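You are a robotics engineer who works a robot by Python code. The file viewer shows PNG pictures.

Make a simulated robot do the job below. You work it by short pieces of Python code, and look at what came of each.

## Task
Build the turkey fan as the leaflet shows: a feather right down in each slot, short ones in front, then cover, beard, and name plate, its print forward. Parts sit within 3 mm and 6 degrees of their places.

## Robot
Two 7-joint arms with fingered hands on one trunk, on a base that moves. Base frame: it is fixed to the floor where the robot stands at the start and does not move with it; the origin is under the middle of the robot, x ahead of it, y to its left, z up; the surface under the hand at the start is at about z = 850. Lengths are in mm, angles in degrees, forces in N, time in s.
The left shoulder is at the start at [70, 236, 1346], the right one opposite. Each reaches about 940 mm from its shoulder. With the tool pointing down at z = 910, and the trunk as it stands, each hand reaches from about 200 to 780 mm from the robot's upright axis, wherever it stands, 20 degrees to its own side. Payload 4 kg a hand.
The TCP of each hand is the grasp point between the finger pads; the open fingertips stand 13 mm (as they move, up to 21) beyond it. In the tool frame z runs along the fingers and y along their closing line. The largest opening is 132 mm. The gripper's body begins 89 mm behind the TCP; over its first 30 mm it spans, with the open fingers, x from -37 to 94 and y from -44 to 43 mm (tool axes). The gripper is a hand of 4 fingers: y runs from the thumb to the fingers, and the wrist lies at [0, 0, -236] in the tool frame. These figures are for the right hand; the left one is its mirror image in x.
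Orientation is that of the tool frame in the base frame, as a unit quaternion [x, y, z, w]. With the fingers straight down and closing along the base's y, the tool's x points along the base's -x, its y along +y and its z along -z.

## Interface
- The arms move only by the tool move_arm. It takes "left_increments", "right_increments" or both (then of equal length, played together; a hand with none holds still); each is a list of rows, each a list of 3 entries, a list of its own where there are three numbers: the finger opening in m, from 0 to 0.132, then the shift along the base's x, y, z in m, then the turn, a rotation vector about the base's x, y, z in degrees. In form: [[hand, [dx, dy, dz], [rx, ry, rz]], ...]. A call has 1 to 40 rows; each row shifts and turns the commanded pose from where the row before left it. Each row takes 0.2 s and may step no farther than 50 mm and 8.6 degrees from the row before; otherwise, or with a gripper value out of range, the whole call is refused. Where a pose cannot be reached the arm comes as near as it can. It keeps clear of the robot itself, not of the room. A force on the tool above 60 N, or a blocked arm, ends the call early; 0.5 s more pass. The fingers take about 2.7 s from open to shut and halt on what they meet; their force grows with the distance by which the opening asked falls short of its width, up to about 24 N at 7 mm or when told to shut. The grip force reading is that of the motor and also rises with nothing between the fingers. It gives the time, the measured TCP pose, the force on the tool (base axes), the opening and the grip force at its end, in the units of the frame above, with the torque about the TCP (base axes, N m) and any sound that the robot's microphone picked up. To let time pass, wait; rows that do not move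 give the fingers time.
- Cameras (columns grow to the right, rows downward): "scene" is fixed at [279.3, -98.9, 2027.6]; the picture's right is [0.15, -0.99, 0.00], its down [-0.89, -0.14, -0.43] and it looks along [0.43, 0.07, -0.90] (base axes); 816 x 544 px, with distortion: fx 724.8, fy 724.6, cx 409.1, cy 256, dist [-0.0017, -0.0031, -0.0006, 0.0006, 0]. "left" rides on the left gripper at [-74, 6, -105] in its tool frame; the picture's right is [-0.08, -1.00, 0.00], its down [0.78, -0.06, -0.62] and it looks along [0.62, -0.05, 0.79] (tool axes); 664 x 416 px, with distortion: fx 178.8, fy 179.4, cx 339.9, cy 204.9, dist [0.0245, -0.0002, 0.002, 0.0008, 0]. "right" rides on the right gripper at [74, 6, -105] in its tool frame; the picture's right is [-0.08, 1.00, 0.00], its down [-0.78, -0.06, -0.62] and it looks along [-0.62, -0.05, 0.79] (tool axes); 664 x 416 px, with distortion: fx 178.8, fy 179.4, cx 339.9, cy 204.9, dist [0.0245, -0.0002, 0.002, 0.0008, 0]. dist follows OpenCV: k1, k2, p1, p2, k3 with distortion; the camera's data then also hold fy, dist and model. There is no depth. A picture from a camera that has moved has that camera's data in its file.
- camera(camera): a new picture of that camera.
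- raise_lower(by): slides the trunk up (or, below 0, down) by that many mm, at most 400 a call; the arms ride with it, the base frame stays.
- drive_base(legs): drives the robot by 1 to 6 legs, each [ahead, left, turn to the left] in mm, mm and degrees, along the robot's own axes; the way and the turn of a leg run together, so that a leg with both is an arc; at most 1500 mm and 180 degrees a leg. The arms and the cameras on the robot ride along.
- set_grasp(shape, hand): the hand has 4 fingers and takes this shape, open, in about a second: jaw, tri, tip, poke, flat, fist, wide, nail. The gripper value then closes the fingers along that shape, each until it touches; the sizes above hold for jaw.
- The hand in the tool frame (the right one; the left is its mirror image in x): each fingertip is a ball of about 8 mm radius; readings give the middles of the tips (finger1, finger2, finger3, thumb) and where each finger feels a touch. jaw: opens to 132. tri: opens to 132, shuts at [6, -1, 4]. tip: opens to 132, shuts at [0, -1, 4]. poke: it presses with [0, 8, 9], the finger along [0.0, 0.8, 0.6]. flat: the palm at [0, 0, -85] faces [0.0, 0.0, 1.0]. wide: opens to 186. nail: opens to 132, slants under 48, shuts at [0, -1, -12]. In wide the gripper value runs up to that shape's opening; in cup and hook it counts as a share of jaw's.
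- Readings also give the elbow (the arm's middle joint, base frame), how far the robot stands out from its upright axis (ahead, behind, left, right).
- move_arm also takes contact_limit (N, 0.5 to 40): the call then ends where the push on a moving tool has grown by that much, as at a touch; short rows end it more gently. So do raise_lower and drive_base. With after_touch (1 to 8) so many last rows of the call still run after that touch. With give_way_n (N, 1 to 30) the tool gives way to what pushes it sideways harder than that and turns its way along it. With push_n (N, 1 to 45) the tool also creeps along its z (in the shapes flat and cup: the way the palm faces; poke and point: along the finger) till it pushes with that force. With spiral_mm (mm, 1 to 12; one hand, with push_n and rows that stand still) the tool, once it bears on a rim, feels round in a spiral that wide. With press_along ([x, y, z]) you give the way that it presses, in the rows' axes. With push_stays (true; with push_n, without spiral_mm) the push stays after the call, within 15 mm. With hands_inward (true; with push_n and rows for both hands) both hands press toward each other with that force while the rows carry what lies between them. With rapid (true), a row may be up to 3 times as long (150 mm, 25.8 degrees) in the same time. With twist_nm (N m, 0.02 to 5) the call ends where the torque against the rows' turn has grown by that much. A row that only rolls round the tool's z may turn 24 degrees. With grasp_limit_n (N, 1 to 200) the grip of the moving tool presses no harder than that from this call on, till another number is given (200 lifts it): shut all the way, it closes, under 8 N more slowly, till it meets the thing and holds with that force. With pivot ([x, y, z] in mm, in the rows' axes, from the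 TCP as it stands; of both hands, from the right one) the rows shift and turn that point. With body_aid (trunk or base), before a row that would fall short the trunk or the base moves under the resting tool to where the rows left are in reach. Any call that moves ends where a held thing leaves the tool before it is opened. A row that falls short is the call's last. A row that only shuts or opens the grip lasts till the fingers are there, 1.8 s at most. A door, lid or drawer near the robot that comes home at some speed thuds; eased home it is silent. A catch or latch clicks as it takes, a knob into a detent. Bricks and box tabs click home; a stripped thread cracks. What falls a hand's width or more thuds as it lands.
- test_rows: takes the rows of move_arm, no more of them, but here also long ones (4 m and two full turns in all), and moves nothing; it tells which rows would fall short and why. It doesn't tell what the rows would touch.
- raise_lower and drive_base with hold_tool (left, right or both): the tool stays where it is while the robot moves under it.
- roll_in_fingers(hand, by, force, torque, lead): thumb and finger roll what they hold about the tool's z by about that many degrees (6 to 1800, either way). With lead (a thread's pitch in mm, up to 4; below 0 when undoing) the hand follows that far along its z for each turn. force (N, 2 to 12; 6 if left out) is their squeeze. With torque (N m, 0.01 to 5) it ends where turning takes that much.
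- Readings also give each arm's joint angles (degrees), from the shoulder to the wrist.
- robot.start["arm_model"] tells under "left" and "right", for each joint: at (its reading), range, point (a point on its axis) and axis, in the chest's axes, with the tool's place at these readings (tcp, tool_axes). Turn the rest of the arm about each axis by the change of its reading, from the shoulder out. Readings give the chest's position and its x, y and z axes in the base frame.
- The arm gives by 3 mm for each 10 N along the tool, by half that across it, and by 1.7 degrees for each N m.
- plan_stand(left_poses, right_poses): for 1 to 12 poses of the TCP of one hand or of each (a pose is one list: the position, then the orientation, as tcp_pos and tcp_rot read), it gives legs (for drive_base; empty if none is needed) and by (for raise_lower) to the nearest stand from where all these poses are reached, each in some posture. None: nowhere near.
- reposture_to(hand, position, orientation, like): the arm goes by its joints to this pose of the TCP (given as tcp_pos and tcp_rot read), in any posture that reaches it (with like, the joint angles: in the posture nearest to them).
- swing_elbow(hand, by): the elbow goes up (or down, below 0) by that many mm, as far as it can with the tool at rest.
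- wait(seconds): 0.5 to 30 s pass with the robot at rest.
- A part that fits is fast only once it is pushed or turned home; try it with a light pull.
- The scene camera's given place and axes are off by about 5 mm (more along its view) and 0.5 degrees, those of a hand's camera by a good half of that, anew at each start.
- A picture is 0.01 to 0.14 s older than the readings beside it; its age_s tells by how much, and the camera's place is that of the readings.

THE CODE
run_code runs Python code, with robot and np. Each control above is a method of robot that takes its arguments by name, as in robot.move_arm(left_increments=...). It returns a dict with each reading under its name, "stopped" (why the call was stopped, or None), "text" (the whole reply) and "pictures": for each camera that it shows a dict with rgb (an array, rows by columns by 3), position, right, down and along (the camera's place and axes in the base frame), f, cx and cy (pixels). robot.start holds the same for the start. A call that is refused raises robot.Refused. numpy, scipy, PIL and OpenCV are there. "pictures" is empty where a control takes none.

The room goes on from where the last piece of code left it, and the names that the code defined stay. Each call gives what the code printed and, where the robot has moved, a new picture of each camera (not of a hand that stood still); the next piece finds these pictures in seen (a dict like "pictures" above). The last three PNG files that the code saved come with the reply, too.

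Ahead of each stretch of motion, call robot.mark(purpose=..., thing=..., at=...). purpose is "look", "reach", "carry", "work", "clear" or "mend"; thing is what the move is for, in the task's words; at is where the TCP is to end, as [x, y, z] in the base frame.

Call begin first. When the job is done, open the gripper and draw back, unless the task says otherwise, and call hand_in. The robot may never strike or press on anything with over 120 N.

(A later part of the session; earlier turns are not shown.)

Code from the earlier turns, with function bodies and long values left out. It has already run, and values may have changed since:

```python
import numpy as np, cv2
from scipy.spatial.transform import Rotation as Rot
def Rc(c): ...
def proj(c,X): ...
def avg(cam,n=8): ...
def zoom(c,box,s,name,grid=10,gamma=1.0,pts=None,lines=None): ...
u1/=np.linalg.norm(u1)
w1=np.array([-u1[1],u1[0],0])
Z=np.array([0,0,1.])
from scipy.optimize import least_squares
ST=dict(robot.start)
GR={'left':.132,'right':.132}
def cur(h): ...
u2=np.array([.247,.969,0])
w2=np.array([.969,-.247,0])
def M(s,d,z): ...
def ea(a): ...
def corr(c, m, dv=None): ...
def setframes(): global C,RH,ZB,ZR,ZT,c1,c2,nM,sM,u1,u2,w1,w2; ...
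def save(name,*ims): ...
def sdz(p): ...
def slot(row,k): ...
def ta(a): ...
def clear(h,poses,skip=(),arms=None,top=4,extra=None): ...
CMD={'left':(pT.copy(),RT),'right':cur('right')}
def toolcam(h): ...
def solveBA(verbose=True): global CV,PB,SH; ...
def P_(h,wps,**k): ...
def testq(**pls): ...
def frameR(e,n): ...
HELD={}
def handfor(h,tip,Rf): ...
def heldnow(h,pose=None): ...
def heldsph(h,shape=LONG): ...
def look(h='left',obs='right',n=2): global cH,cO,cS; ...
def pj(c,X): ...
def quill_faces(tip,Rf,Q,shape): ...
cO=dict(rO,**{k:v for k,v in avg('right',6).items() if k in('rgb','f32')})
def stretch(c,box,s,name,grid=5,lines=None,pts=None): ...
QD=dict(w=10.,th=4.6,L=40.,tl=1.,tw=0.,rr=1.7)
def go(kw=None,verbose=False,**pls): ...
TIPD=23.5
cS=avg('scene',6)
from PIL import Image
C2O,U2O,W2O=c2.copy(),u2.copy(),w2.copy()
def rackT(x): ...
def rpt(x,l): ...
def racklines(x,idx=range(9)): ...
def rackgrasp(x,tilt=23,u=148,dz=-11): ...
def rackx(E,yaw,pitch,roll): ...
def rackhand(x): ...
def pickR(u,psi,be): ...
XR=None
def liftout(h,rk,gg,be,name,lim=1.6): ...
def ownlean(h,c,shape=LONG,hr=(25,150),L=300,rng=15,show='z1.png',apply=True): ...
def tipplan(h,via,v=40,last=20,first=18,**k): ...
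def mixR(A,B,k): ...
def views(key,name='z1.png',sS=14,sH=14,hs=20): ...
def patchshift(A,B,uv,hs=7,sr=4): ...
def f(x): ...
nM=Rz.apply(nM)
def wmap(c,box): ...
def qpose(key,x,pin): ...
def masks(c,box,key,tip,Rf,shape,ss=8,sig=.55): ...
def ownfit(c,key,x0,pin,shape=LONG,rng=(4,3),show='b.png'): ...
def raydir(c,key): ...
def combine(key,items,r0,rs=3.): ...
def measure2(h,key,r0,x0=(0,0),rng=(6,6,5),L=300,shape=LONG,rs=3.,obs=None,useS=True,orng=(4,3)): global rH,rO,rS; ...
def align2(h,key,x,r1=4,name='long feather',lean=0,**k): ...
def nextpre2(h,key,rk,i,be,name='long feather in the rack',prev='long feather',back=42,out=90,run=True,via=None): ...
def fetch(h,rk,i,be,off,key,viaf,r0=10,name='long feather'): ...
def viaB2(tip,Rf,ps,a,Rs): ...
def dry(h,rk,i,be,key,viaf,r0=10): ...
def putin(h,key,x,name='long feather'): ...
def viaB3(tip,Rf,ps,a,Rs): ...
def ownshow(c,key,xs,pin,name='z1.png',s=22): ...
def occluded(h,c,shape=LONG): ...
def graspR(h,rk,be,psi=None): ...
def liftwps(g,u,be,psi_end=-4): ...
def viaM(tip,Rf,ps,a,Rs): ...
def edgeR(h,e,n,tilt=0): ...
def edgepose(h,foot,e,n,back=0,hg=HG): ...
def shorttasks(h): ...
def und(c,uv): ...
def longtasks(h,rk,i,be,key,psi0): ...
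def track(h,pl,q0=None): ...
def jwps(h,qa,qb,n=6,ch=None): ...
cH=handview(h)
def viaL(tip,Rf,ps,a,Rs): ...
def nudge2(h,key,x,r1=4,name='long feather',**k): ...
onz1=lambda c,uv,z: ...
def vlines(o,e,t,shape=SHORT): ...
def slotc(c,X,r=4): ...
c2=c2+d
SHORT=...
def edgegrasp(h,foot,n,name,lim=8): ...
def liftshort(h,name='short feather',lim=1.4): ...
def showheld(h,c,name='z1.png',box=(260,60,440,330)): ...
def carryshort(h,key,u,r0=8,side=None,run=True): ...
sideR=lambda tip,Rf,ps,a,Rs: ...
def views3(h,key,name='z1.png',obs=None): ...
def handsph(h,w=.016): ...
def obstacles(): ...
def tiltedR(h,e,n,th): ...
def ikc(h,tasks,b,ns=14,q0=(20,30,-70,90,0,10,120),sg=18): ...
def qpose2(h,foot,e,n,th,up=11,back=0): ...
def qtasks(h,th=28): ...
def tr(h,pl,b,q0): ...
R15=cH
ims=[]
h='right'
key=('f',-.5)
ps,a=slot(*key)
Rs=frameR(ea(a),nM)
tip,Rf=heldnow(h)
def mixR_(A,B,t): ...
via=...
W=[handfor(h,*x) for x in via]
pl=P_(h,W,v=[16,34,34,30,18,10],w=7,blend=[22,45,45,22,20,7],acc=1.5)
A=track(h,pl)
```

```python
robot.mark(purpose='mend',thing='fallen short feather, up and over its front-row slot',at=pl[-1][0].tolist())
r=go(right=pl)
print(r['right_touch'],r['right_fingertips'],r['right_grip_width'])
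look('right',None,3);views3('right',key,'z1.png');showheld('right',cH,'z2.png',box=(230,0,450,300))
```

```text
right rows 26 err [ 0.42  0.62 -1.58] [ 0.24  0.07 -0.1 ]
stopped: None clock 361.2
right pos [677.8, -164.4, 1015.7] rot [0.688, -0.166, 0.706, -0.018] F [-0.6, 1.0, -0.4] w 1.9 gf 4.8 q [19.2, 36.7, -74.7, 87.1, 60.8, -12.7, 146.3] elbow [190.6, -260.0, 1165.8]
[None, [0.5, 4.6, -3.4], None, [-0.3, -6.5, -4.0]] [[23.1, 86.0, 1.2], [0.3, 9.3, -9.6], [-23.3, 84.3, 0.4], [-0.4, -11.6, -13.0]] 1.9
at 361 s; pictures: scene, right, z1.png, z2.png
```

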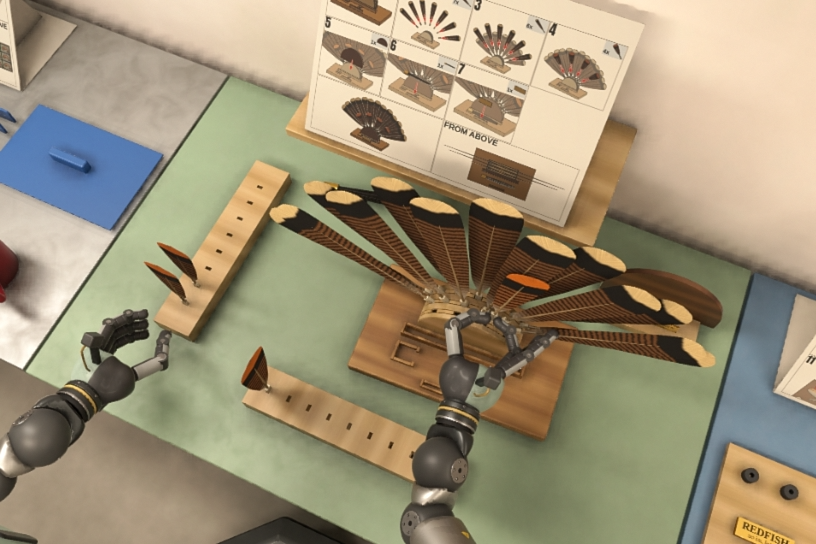

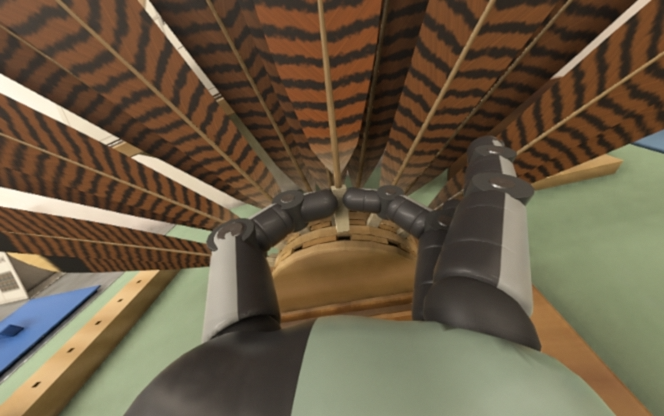

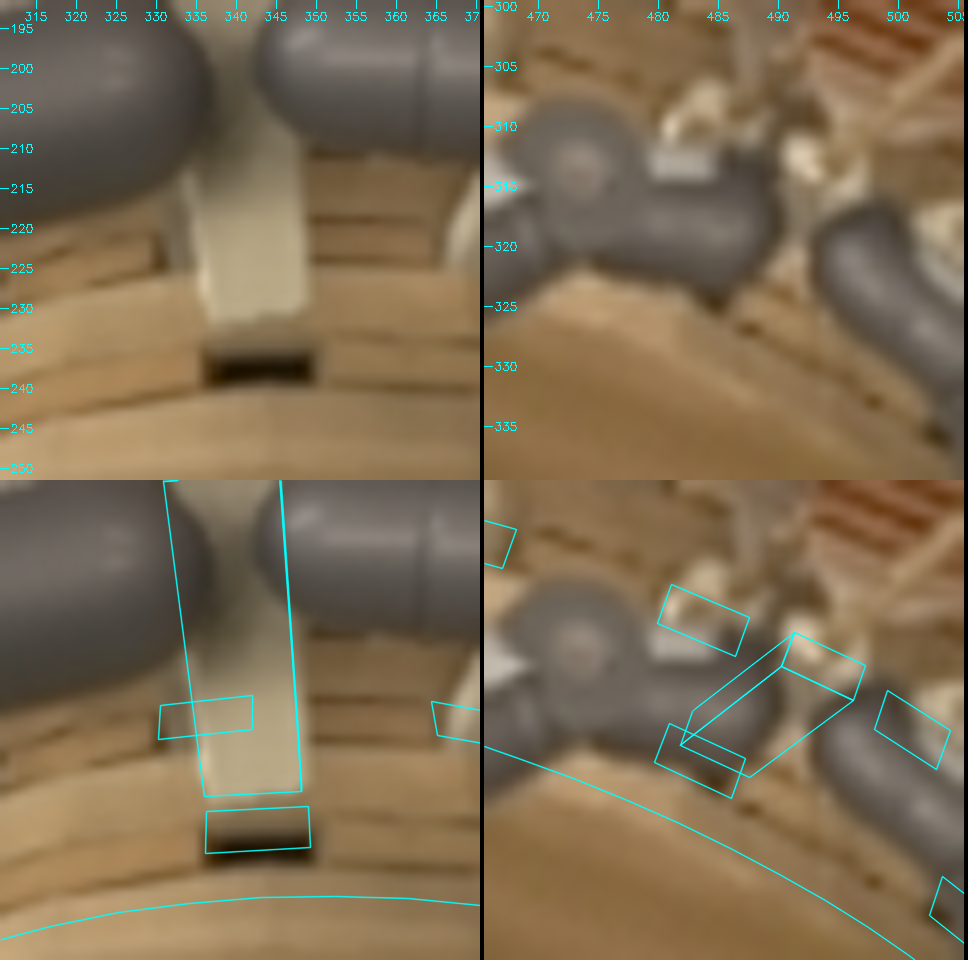

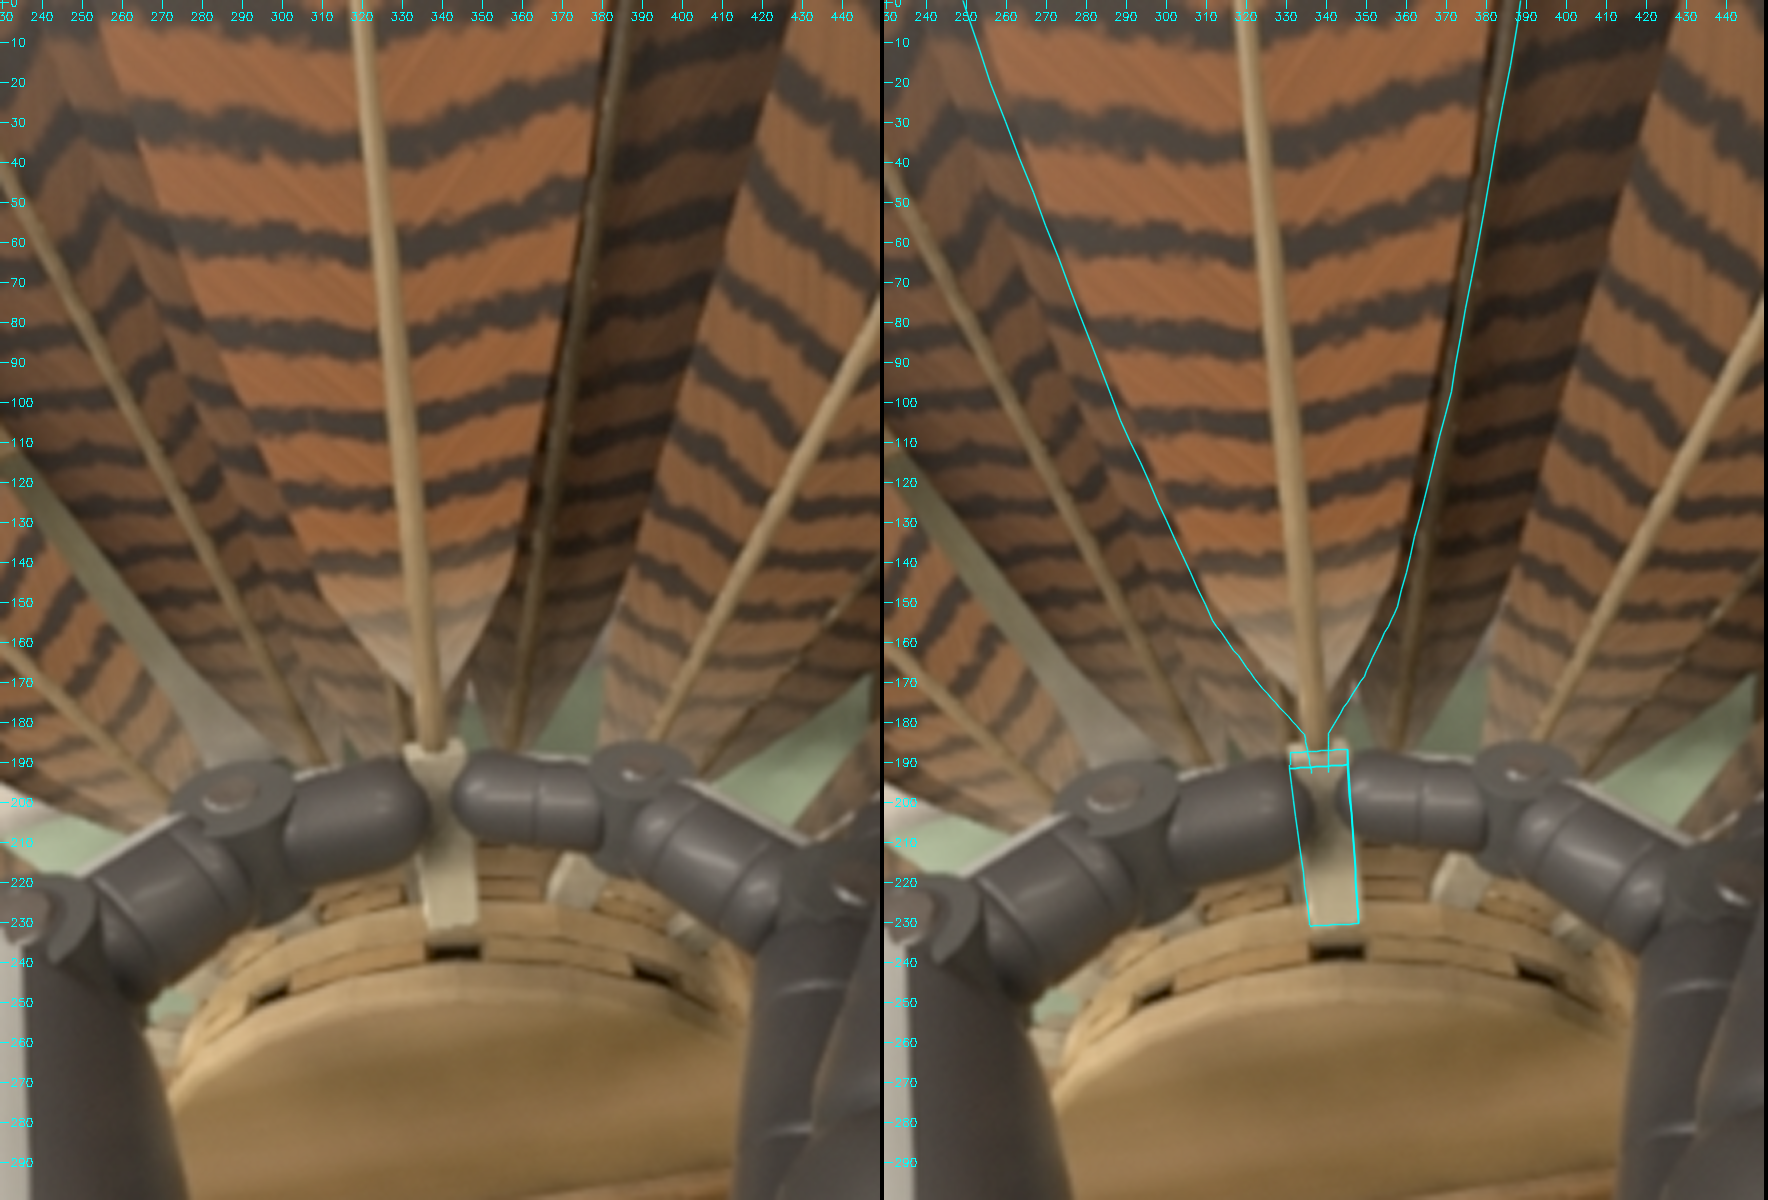

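```python
from scipy.ndimage import map_coordinates, gaussian_filter
def toolc(h,c):
    t=corr(toolcam(h),PB[h]);o=dict(c)
    for k in('position','right','down','along'):o[k]=t[k]
    return o
def pjv(c,P):
    q=(np.asarray(P,float).reshape(-1,3)-c['position'])@Rc(c).T;x=q[:,0]/q[:,2];y=q[:,1]/q[:,2];k=c['dist'];r2=x*x+y*y;rad=1+k[0]*r2+k[1]*r2*r2
    return np.c_[(x*rad+2*k[2]*x*y+k[3]*(r2+2*x*x))*c['f']+c['cx'],(y*rad+k[2]*(r2+2*y*y)+2*k[3]*x*y)*c['fy']+c['cy']]
def samp(img,uv): return map_coordinates(img,[uv[:,1],uv[:,0]],order=1,mode='nearest')
def relfit(h,c0,H0,c1,x0=np.zeros(6),hr=(56,112)):
    t0,R0=H0;a0=toolc(h,c0);a1=toolc(h,c1)
    L=np.array([[0,w,hh] for hh in np.arange(hr[0],hr[1],.5) for w in np.arange(-30,30,.7) if 2.5<abs(w)<np.interp(hh-TIPD,*SHORT.T)-2.5])
    piv=np.array([0,0,35.])
    def pose(x): R=Rot.from_rotvec(np.radians(x[3:6]))*R0;return t0+R0.apply(piv)+x[:3]-R.apply(piv),R
    x=np.r_[x0]
    for sg in(3,1.5,.8):
        f=lambda c:gaussian_filter(np.log(c['f32'][...,0]+5),sg)-gaussian_filter(np.log(c['f32'][...,0]+5),10)
        I0=samp(f(c0),pjv(a0,t0+R0.apply(L)));F1=f(c1);I0=(I0-I0.mean())/I0.std()
        def res(x):
            t,R=pose(x);I=samp(F1,pjv(a1,t+R.apply(L)));return (I-I.mean())/I.std()-I0
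        s=least_squares(res,x,diff_step=None,x_scale=1,jac='3-point',loss='soft_l1');x=s.x
    print('rel',x.round(2),'rms',res(x).std());return pose(x)
Hn=relfit('right',R15,HELD['right'],cH);print(Hn[0],Hn[1].as_matrix().round(3))
H_old=HELD['right'];HELD['right']=Hn
views3('right',key,'z1.png');showheld('right',cH,'z2.png',box=(230,0,450,300))
tip,Rf=heldnow('right');print([(tip-ps)@v for v in(ta(a),nM,ea(a))],np.degrees((Rs.inv()*Rf).as_rotvec()))
```

```text
rel [-0.13  0.17  2.51 10.46 -4.57 -0.16] rms 0.23410925611849553
[-35.02  -1.18  -2.96] [[-0.08  0.    1.  ]
 [-0.18 -0.98 -0.01]
 [ 0.98 -0.18  0.08]]
[np.float64(-0.5213944937622568), np.float64(-0.26069911995638206), np.float64(7.978333597801589)] [-0.16  4.57 10.46]
at 361 s; pictures: z1.png, z2.png
```

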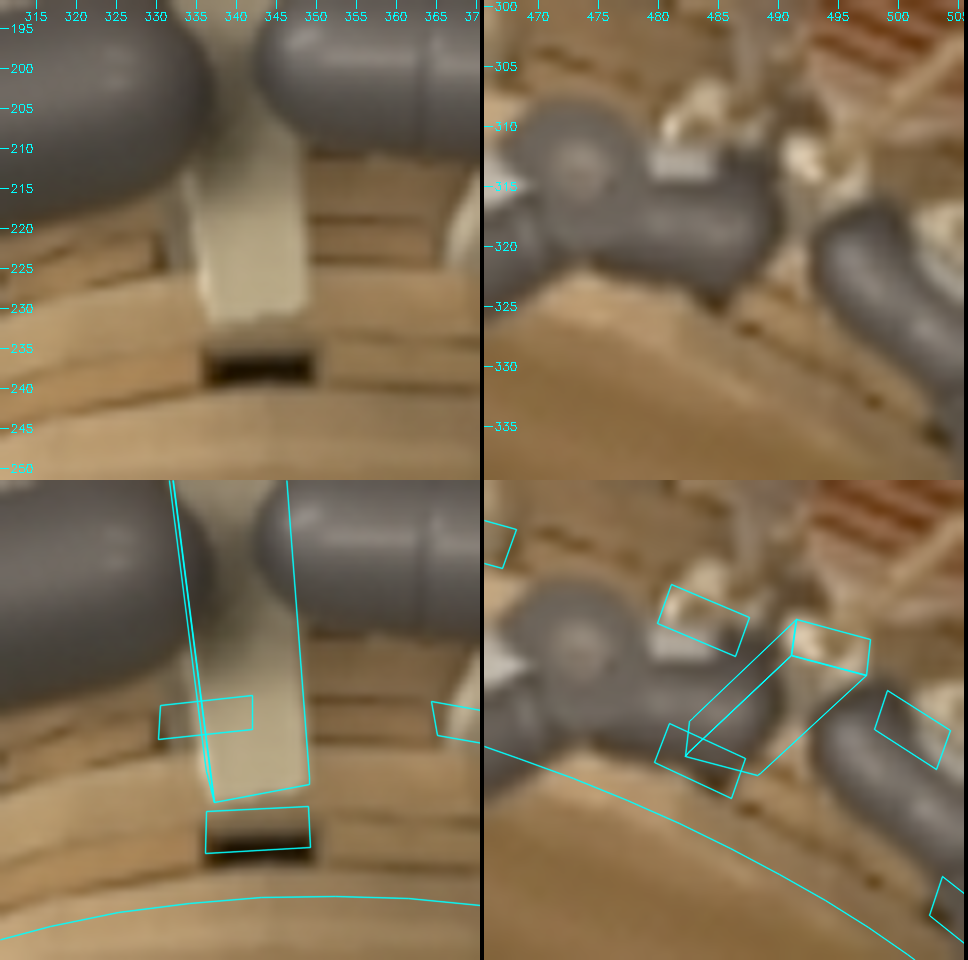

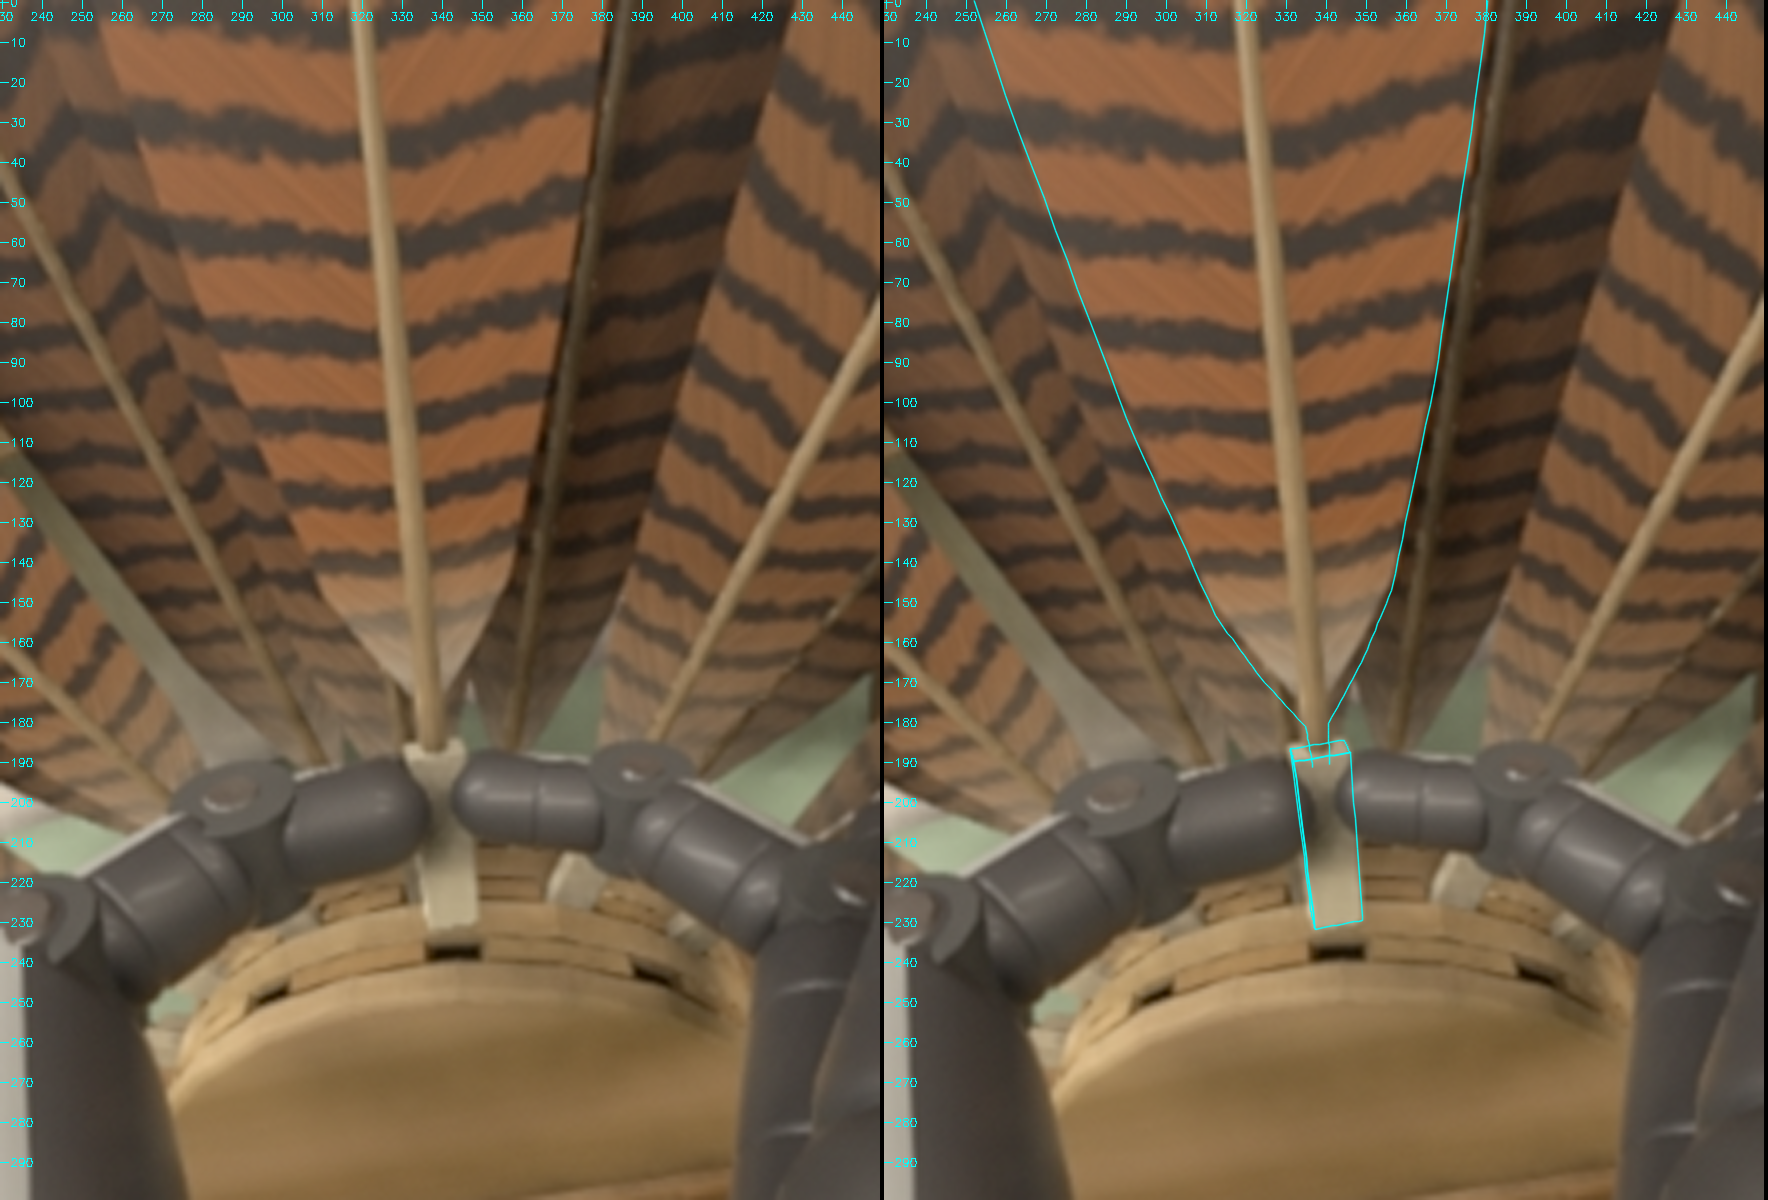

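```python
def insert2(h,key,off,to=-30,slow=-19,lim=3,name='short feather',purpose='work',run=True,nrot=3,rtop=3,w=None):
    # off: true tip minus modelled tip, in (t,d,r)
    ps,a=slot(*key);e=ea(a);Rs=frameR(e,nM);tip,Rf=heldnow(h);o=ta(a)*off[0]+nM*off[1]+e*off[2]
    r0=(tip+o-ps)@e;rt=min(rtop,r0);out=[(CMD[h][0].copy(),CMD[h][1],GR[h])]
    for f in {1:[1],2:[.6,1],3:[.35,.8,1]}[nrot]:
        out.append(handfor(h,tip+(ps+e*rt-o-tip)*f,mixR_(Rf,Rs,f))+(GR[h],))
    rs=list(rt-np.cumsum([1.5,2,2.5]));n=int(np.ceil((rs[-1]-slow)/4.5));rs+=list(np.linspace(rs[-1],slow,n+1)[1:]);n=int(np.ceil((slow-to)/1.3));rs+=list(np.linspace(slow,to,n+1)[1:])
    out+=[handfor(h,ps+e*r_-o,Rs)+(GR[h],) for r_ in rs]
    k=[i for i,r_ in enumerate(rs) if r_>=-25.5][-1]+nrot+2
    A=track(h,out[:k]);clear(h,[(p,R,.010) for p,R,_ in out[:k]],top=6,arms=A)
    if not run:return out
    robot.mark(purpose=purpose,thing=name+', down into its slot',at=out[k-1][0].tolist())
    r=go({'contact_limit':lim},**{h:out})
    t_,_=heldnow(h,cur(h));t2,_=heldnow(h)
    print('tip r by arm',round((t_+o-ps)@e,1),'by cmd',round((t2+o-ps)@e,1),r.get(h+'_touch'),r[h+'_grip_width']);return r
o_=insert2('right',key,(0,1.0,.8),run=False)
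print(testq(right=o_))
```

```text
right track margins [24, 22, 18, 18, 19, 20, 22, 23, 24, 25, 26, 26, 27, 28, 29, 29] end q [  4.  16. -46.  77.  55.   3. 131.]
right clear [('hub', 1.3, 15, 47), ('m-0.5', 2.2, 1, 45), ('m-1.5', 6.7, 0, 16), ('m0.5', 14.4, 15, 48), ('m-2.5', 14.7, 0, 30), ('rack2', 17.6, 15, 69)]
['every row is in reach']
True
at 361 s; pictures: scene
```

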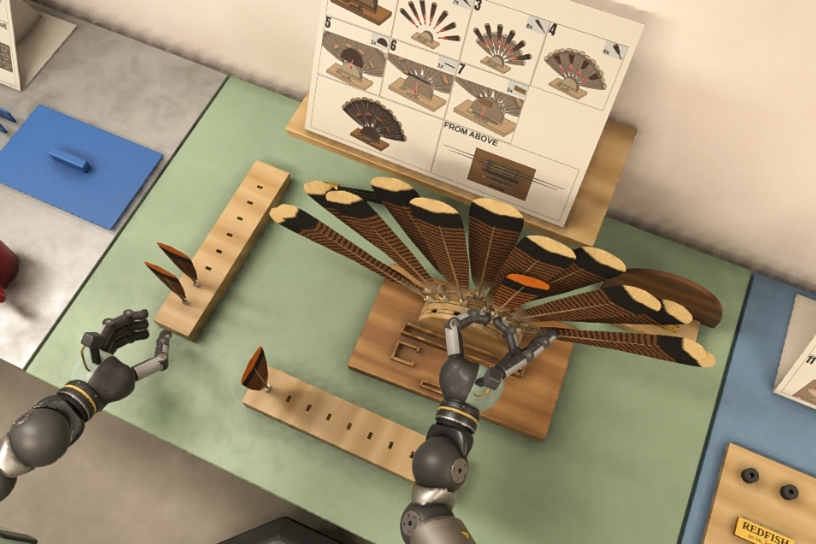

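```python
r=insert2('right',key,(0,1.0,.8),name='fallen short feather',purpose='mend')
look('right',None,3);views3('right',key,'z1.png');showheld('right',cH,'z2.png',box=(230,0,450,300))
```

```text
right track margins [24, 22, 18, 18, 19, 20, 22, 23, 24, 25, 26, 26, 27, 28, 29, 29] end q [  4.  16. -46.  77.  55.   3. 131.]
right clear [('hub', 1.3, 15, 47), ('m-0.5', 2.2, 1, 45), ('m-1.5', 6.7, 0, 16), ('m0.5', 14.4, 15, 48), ('m-2.5', 14.7, 0, 30), ('rack2', 17.6, 15, 69)]
right rows 19 err [-1.35 -5.59 24.16] [ 0.29 -0.19 -0.17]
stopped: stopped in row 9 (right hand): the force on the tool changed by as much as was asked; the commanded pose now lies on the row's line, as far along as the tool got clock 363.4
right pos [674.4, -160.0, 1004.1] rot [0.656, -0.232, 0.716, 0.05] F [0.3, -0.7, 0.3] w 1.9 gf 5.0 q [15.5, 25.1, -69.6, 79.0, 69.9, -12.6, 139.6] elbow [200.7, -195.5, 1130.0]
tip r by arm -5.2 by cmd -5.2 [None, [-3.3, 3.6, -2.4], None, [1.2, -5.6, -2.9]] 1.9
at 363 s; pictures: scene, right, z1.png, z2.png
```

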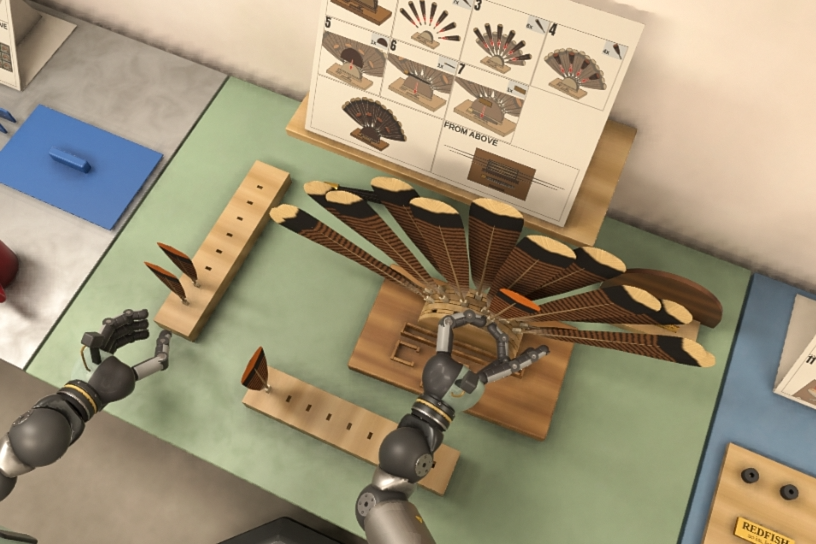

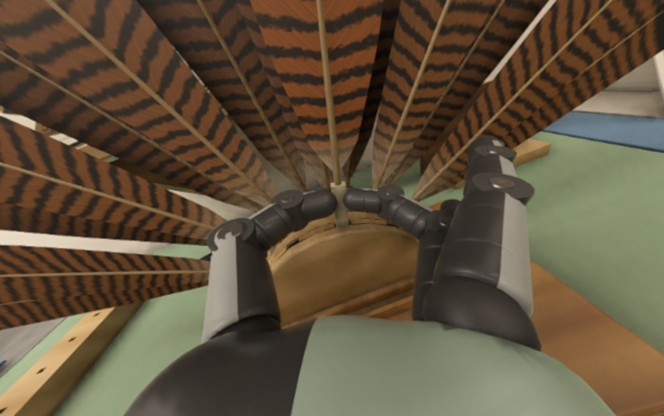

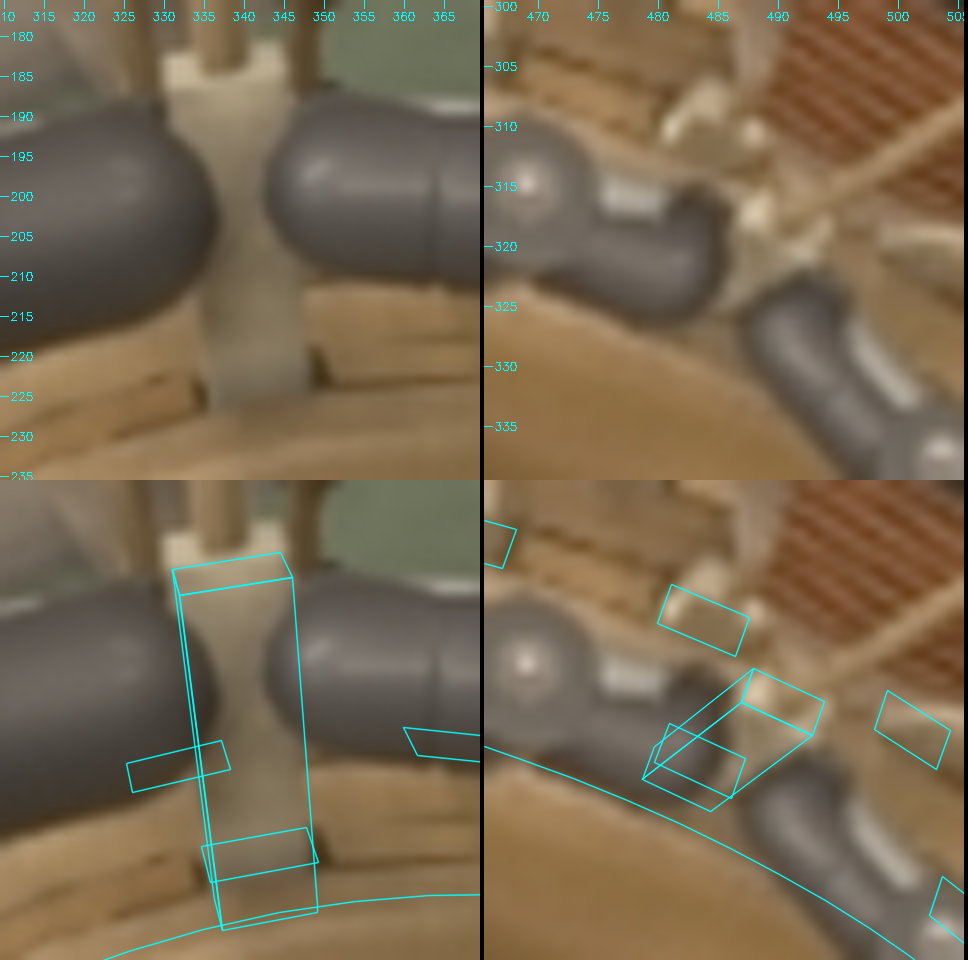

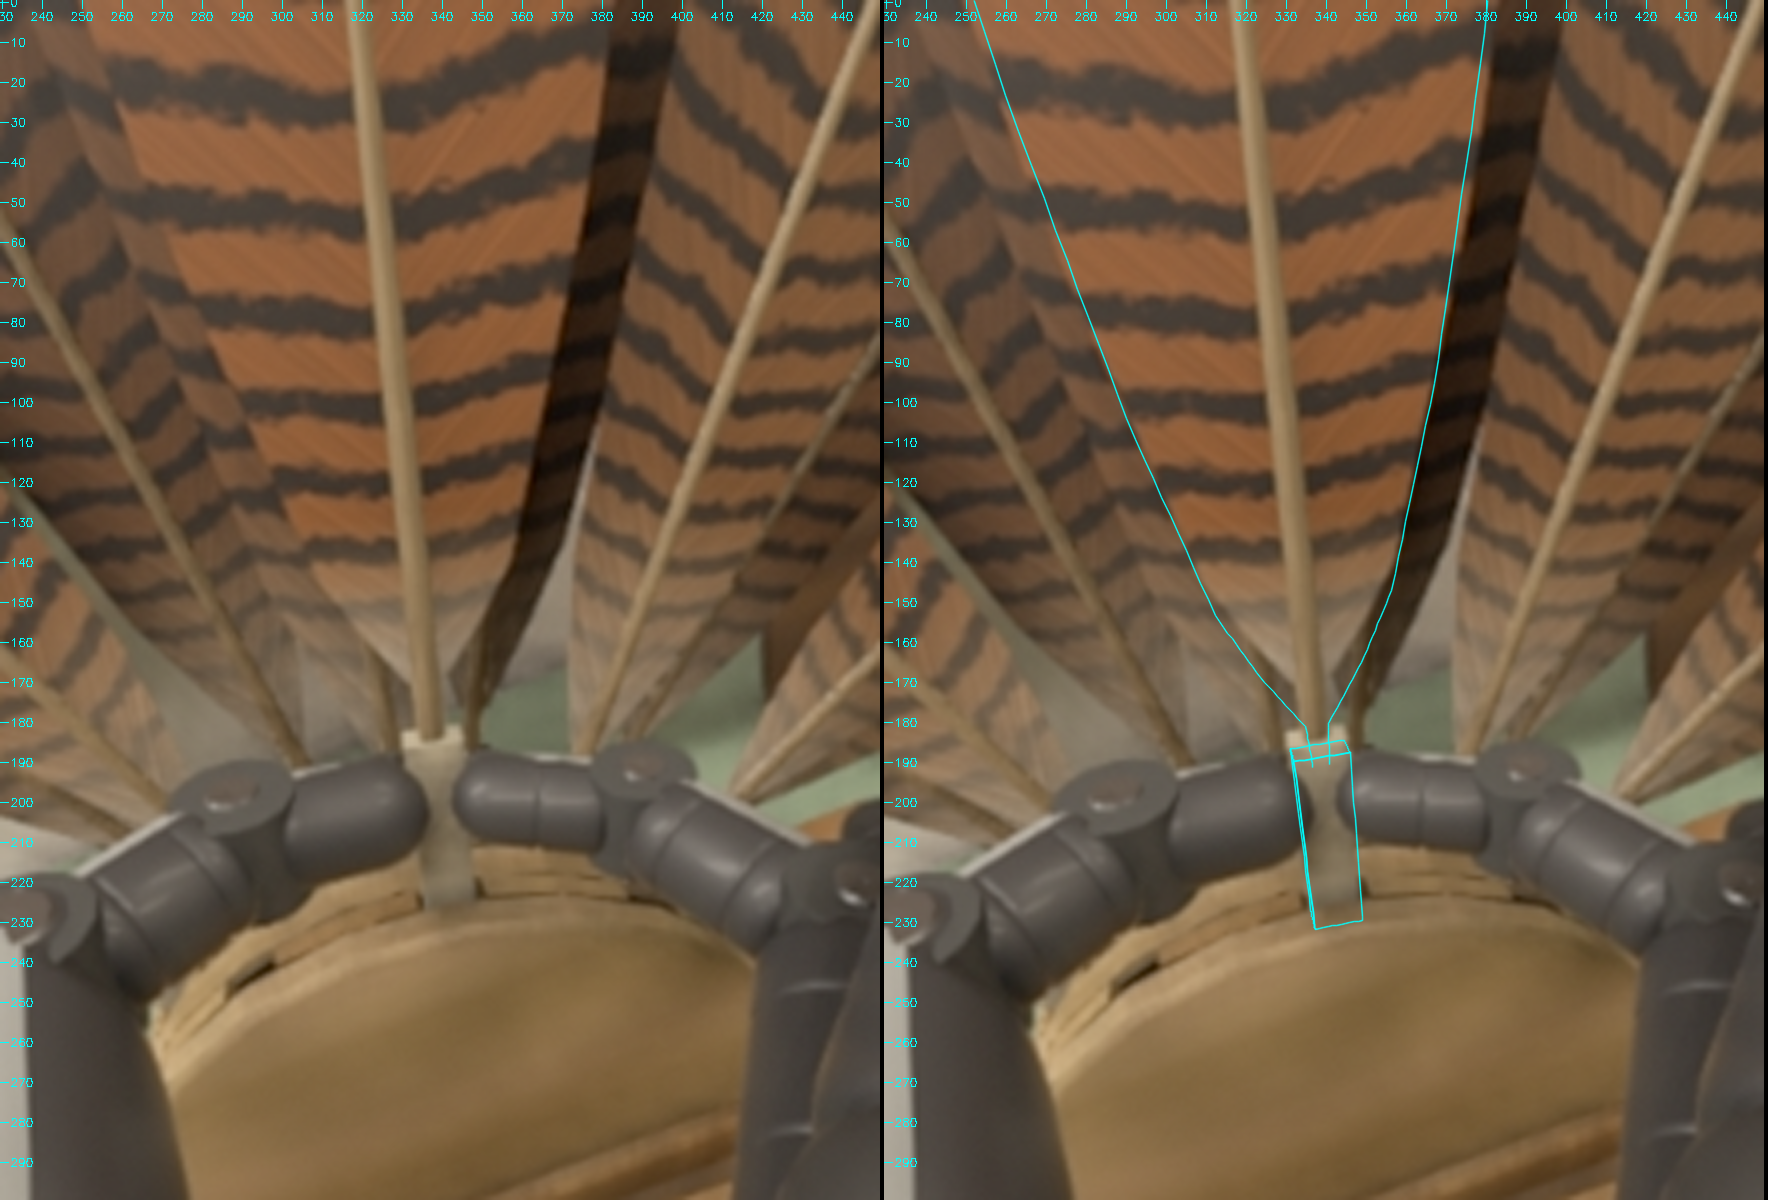

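```python
look('right',None,8)
H_mid=HELD['right']
Hn=relfit('right',R15,H_old,cH,x0=np.array([2,0,2.5,10,-4,0.]));print(Hn[0],Hn[1].as_matrix().round(3));HELD['right']=Hn
tip,Rf=heldnow('right');print([(tip-ps)@v for v in(ta(a),nM,ea(a))],np.degrees((Rs.inv()*Rf).as_rotvec()))
stretch(cH,(322,208,362,238),24,'z1.png',2)
Ls=[pj(cH,f_[2]+[f_[2][0]]) for f_ in quill_faces(tip,Rf,QD,None) if f_[1]@(cH['position']-f_[2][0])>0]
stretch(cH,(322,208,362,238),24,'z2.png',2,lines=Ls)
save('z1.png',np.array(Image.open('z1.png')),np.array(Image.open('z2.png')))
stretch(cH,(260,200,430,270),9,'z2.png',10)
```

```text
rel [ 2.21 -0.24  2.43  8.36 -1.58 -0.29] rms 0.2681135586038947
[-32.78  -1.7   -1.21] [[-0.03 -0.    1.  ]
 [-0.14 -0.99 -0.01]
 [ 0.99 -0.14  0.03]]
[np.float64(0.20459749541579242), np.float64(0.6292889098407298), np.float64(-3.5953625194084076)] [-0.31 -2.97 -2.11]
at 363 s; pictures: z1.png, z2.png
```

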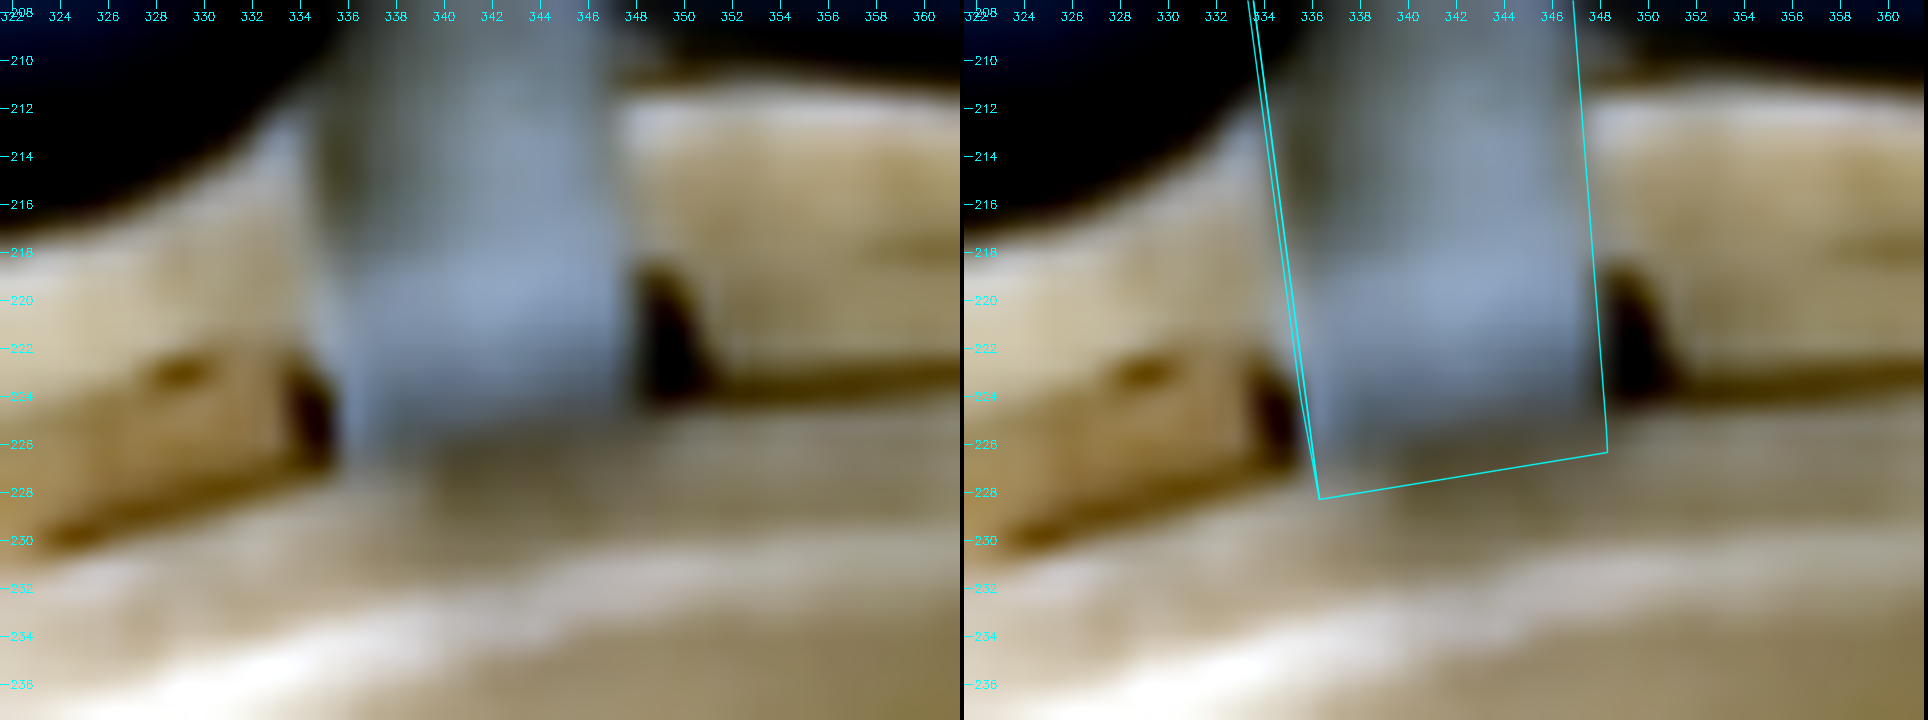

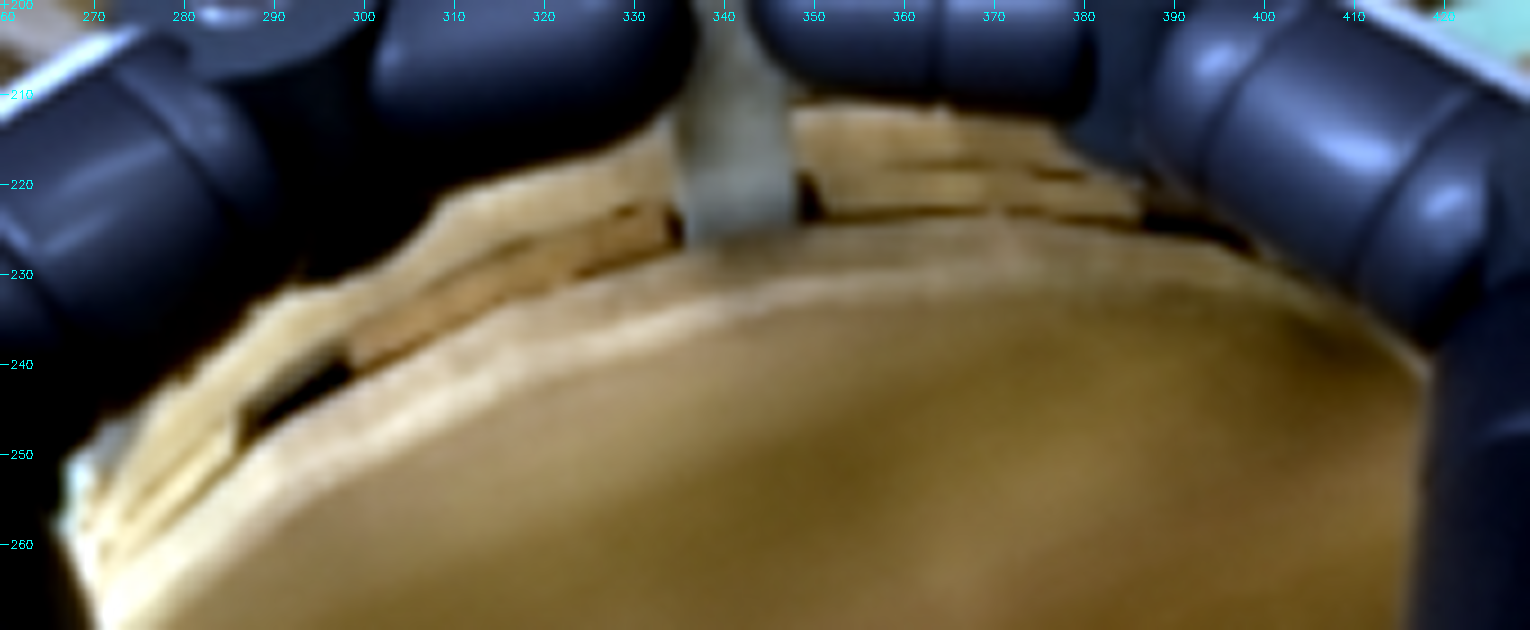

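```python
r=insert2('right',key,(0,-.6,1.6),name='fallen short feather',purpose='mend',nrot=1,rtop=-2.5)
look('right',None,4)
Hn=relfit('right',R15,H_old,cH,x0=np.array([2.2,0,2.5,8.4,-1.6,0.]));print(Hn[0]);HELD['right']=Hn
tip,Rf=heldnow('right');print([(tip-ps)@v for v in(ta(a),nM,ea(a))],np.degrees((Rs.inv()*Rf).as_rotvec()))
views3('right',key,'z1.png')
```

```text
right track margins [16, 21, 22, 23, 24, 25, 26, 27, 28, 28, 29, 30, 30] end q [  5.  20. -50.  80.  54.  -2. 133.]
right clear [('hub', -1.6, 12, 47), ('m-0.5', 1.4, 6, 45), ('m-1.5', 7.7, 12, 15), ('m0.5', 13.2, 12, 48), ('b0', 20.2, 11, 45), ('rack2', 21.0, 12, 69)]
right rows 16 err [ 0.46 -2.82  6.41] [-0.02 -0.34 -0.36]
stopped: stopped in row 13 (right hand): the force on the tool changed by as much as was asked; the commanded pose now lies on the row's line, as far along as the tool got clock 366.5
right pos [678.0, -157.2, 983.2] rot [0.674, -0.219, 0.704, 0.035] F [0.4, -1.6, 2.3] w 2.0 gf 5.3 q [15.2, 25.4, -69.4, 77.2, 66.1, -11.9, 141.9] elbow [198.0, -200.0, 1132.5]
tip r by arm -23.1 by cmd -23.1 [None, [-1.9, 4.2, -2.7], None, [-2.0, -6.8, -5.3]] 2.0
rel [ 2.32  0.05  1.91  7.66 -3.   -1.  ] rms 0.24682240530201416
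[-32.63  -0.92  -2.57]
[np.float64(-0.5731274447007362), np.float64(-0.8585134154682164), np.float64(-24.619880657170608)] [-0.6   1.47 -0.7 ]
at 367 s; pictures: scene, right, z1.png
```

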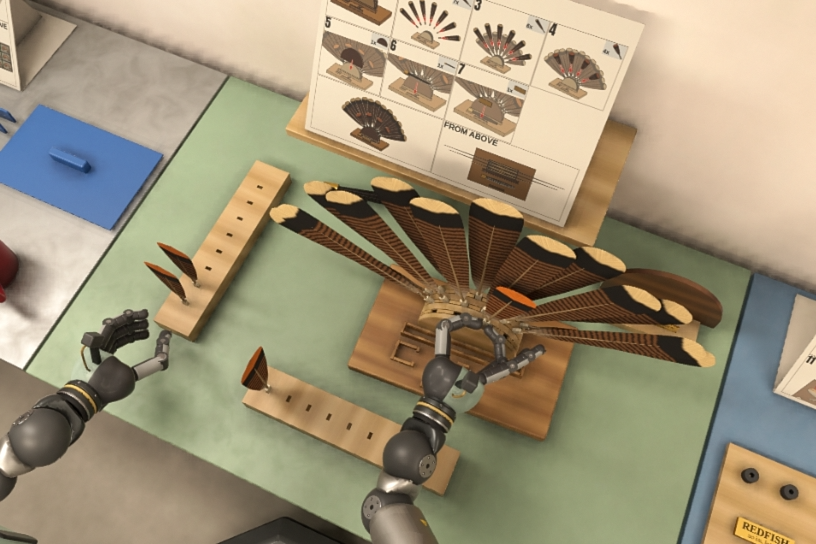

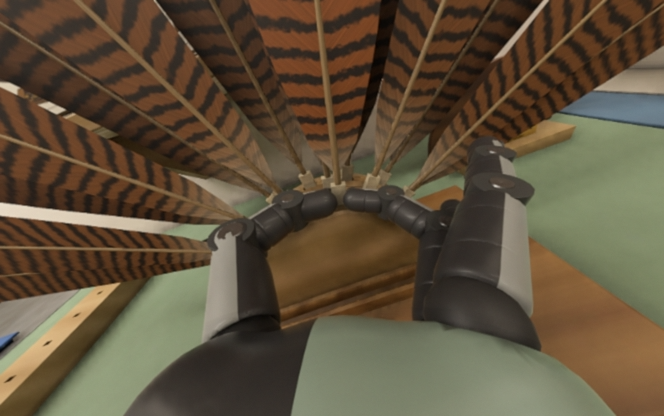

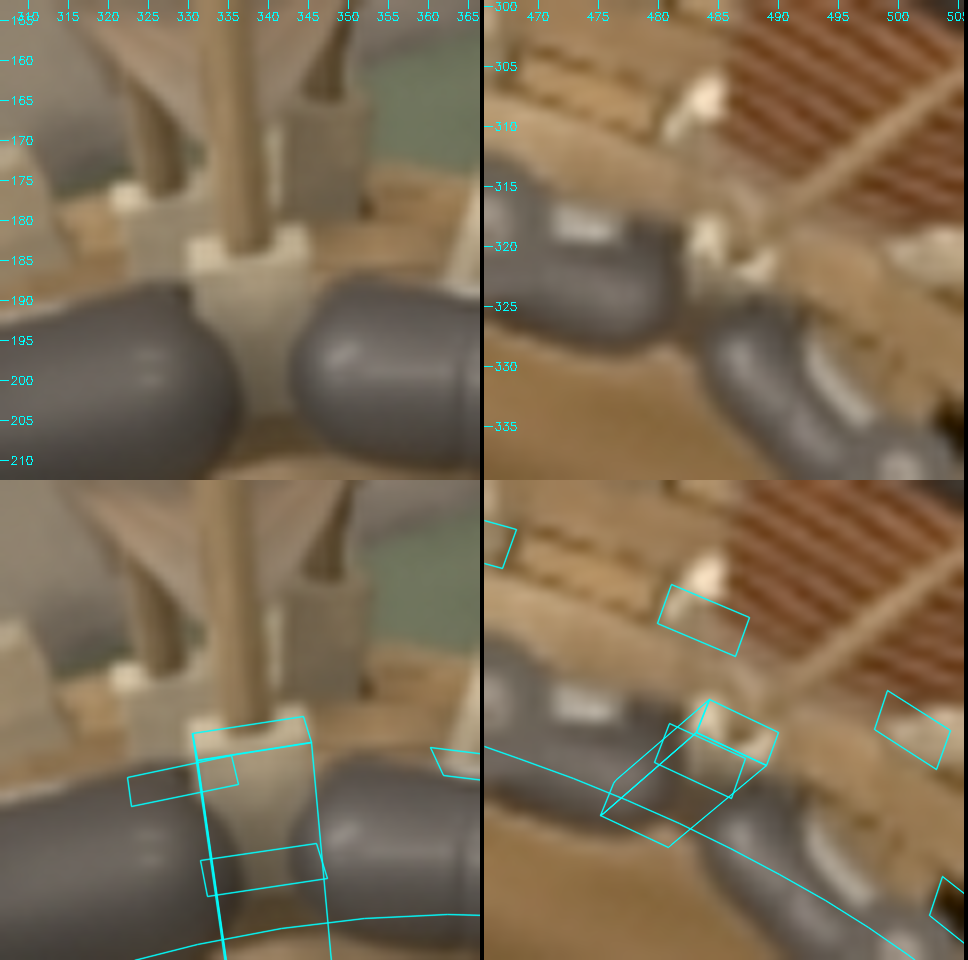

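```python
print(XR,c2,u2,w2,u1,w1,C2O,ZR)
s=avg('scene',8);cS=dict(CV['S'],rgb=s['rgb'],f32=s['f32'])
zoom(cS,(230,335,480,505),6,'z1.png',10,gamma=.8)
```

```text
None [507.91  34.28 883.71] [0.25 0.97 0.  ] [-0.97  0.25  0.  ] [ 0.96 -0.27  0.  ] [0.27 0.96 0.  ] [506.11  30.54 883.71] 883.7143013681356
at 367 s; pictures: z1.png
```

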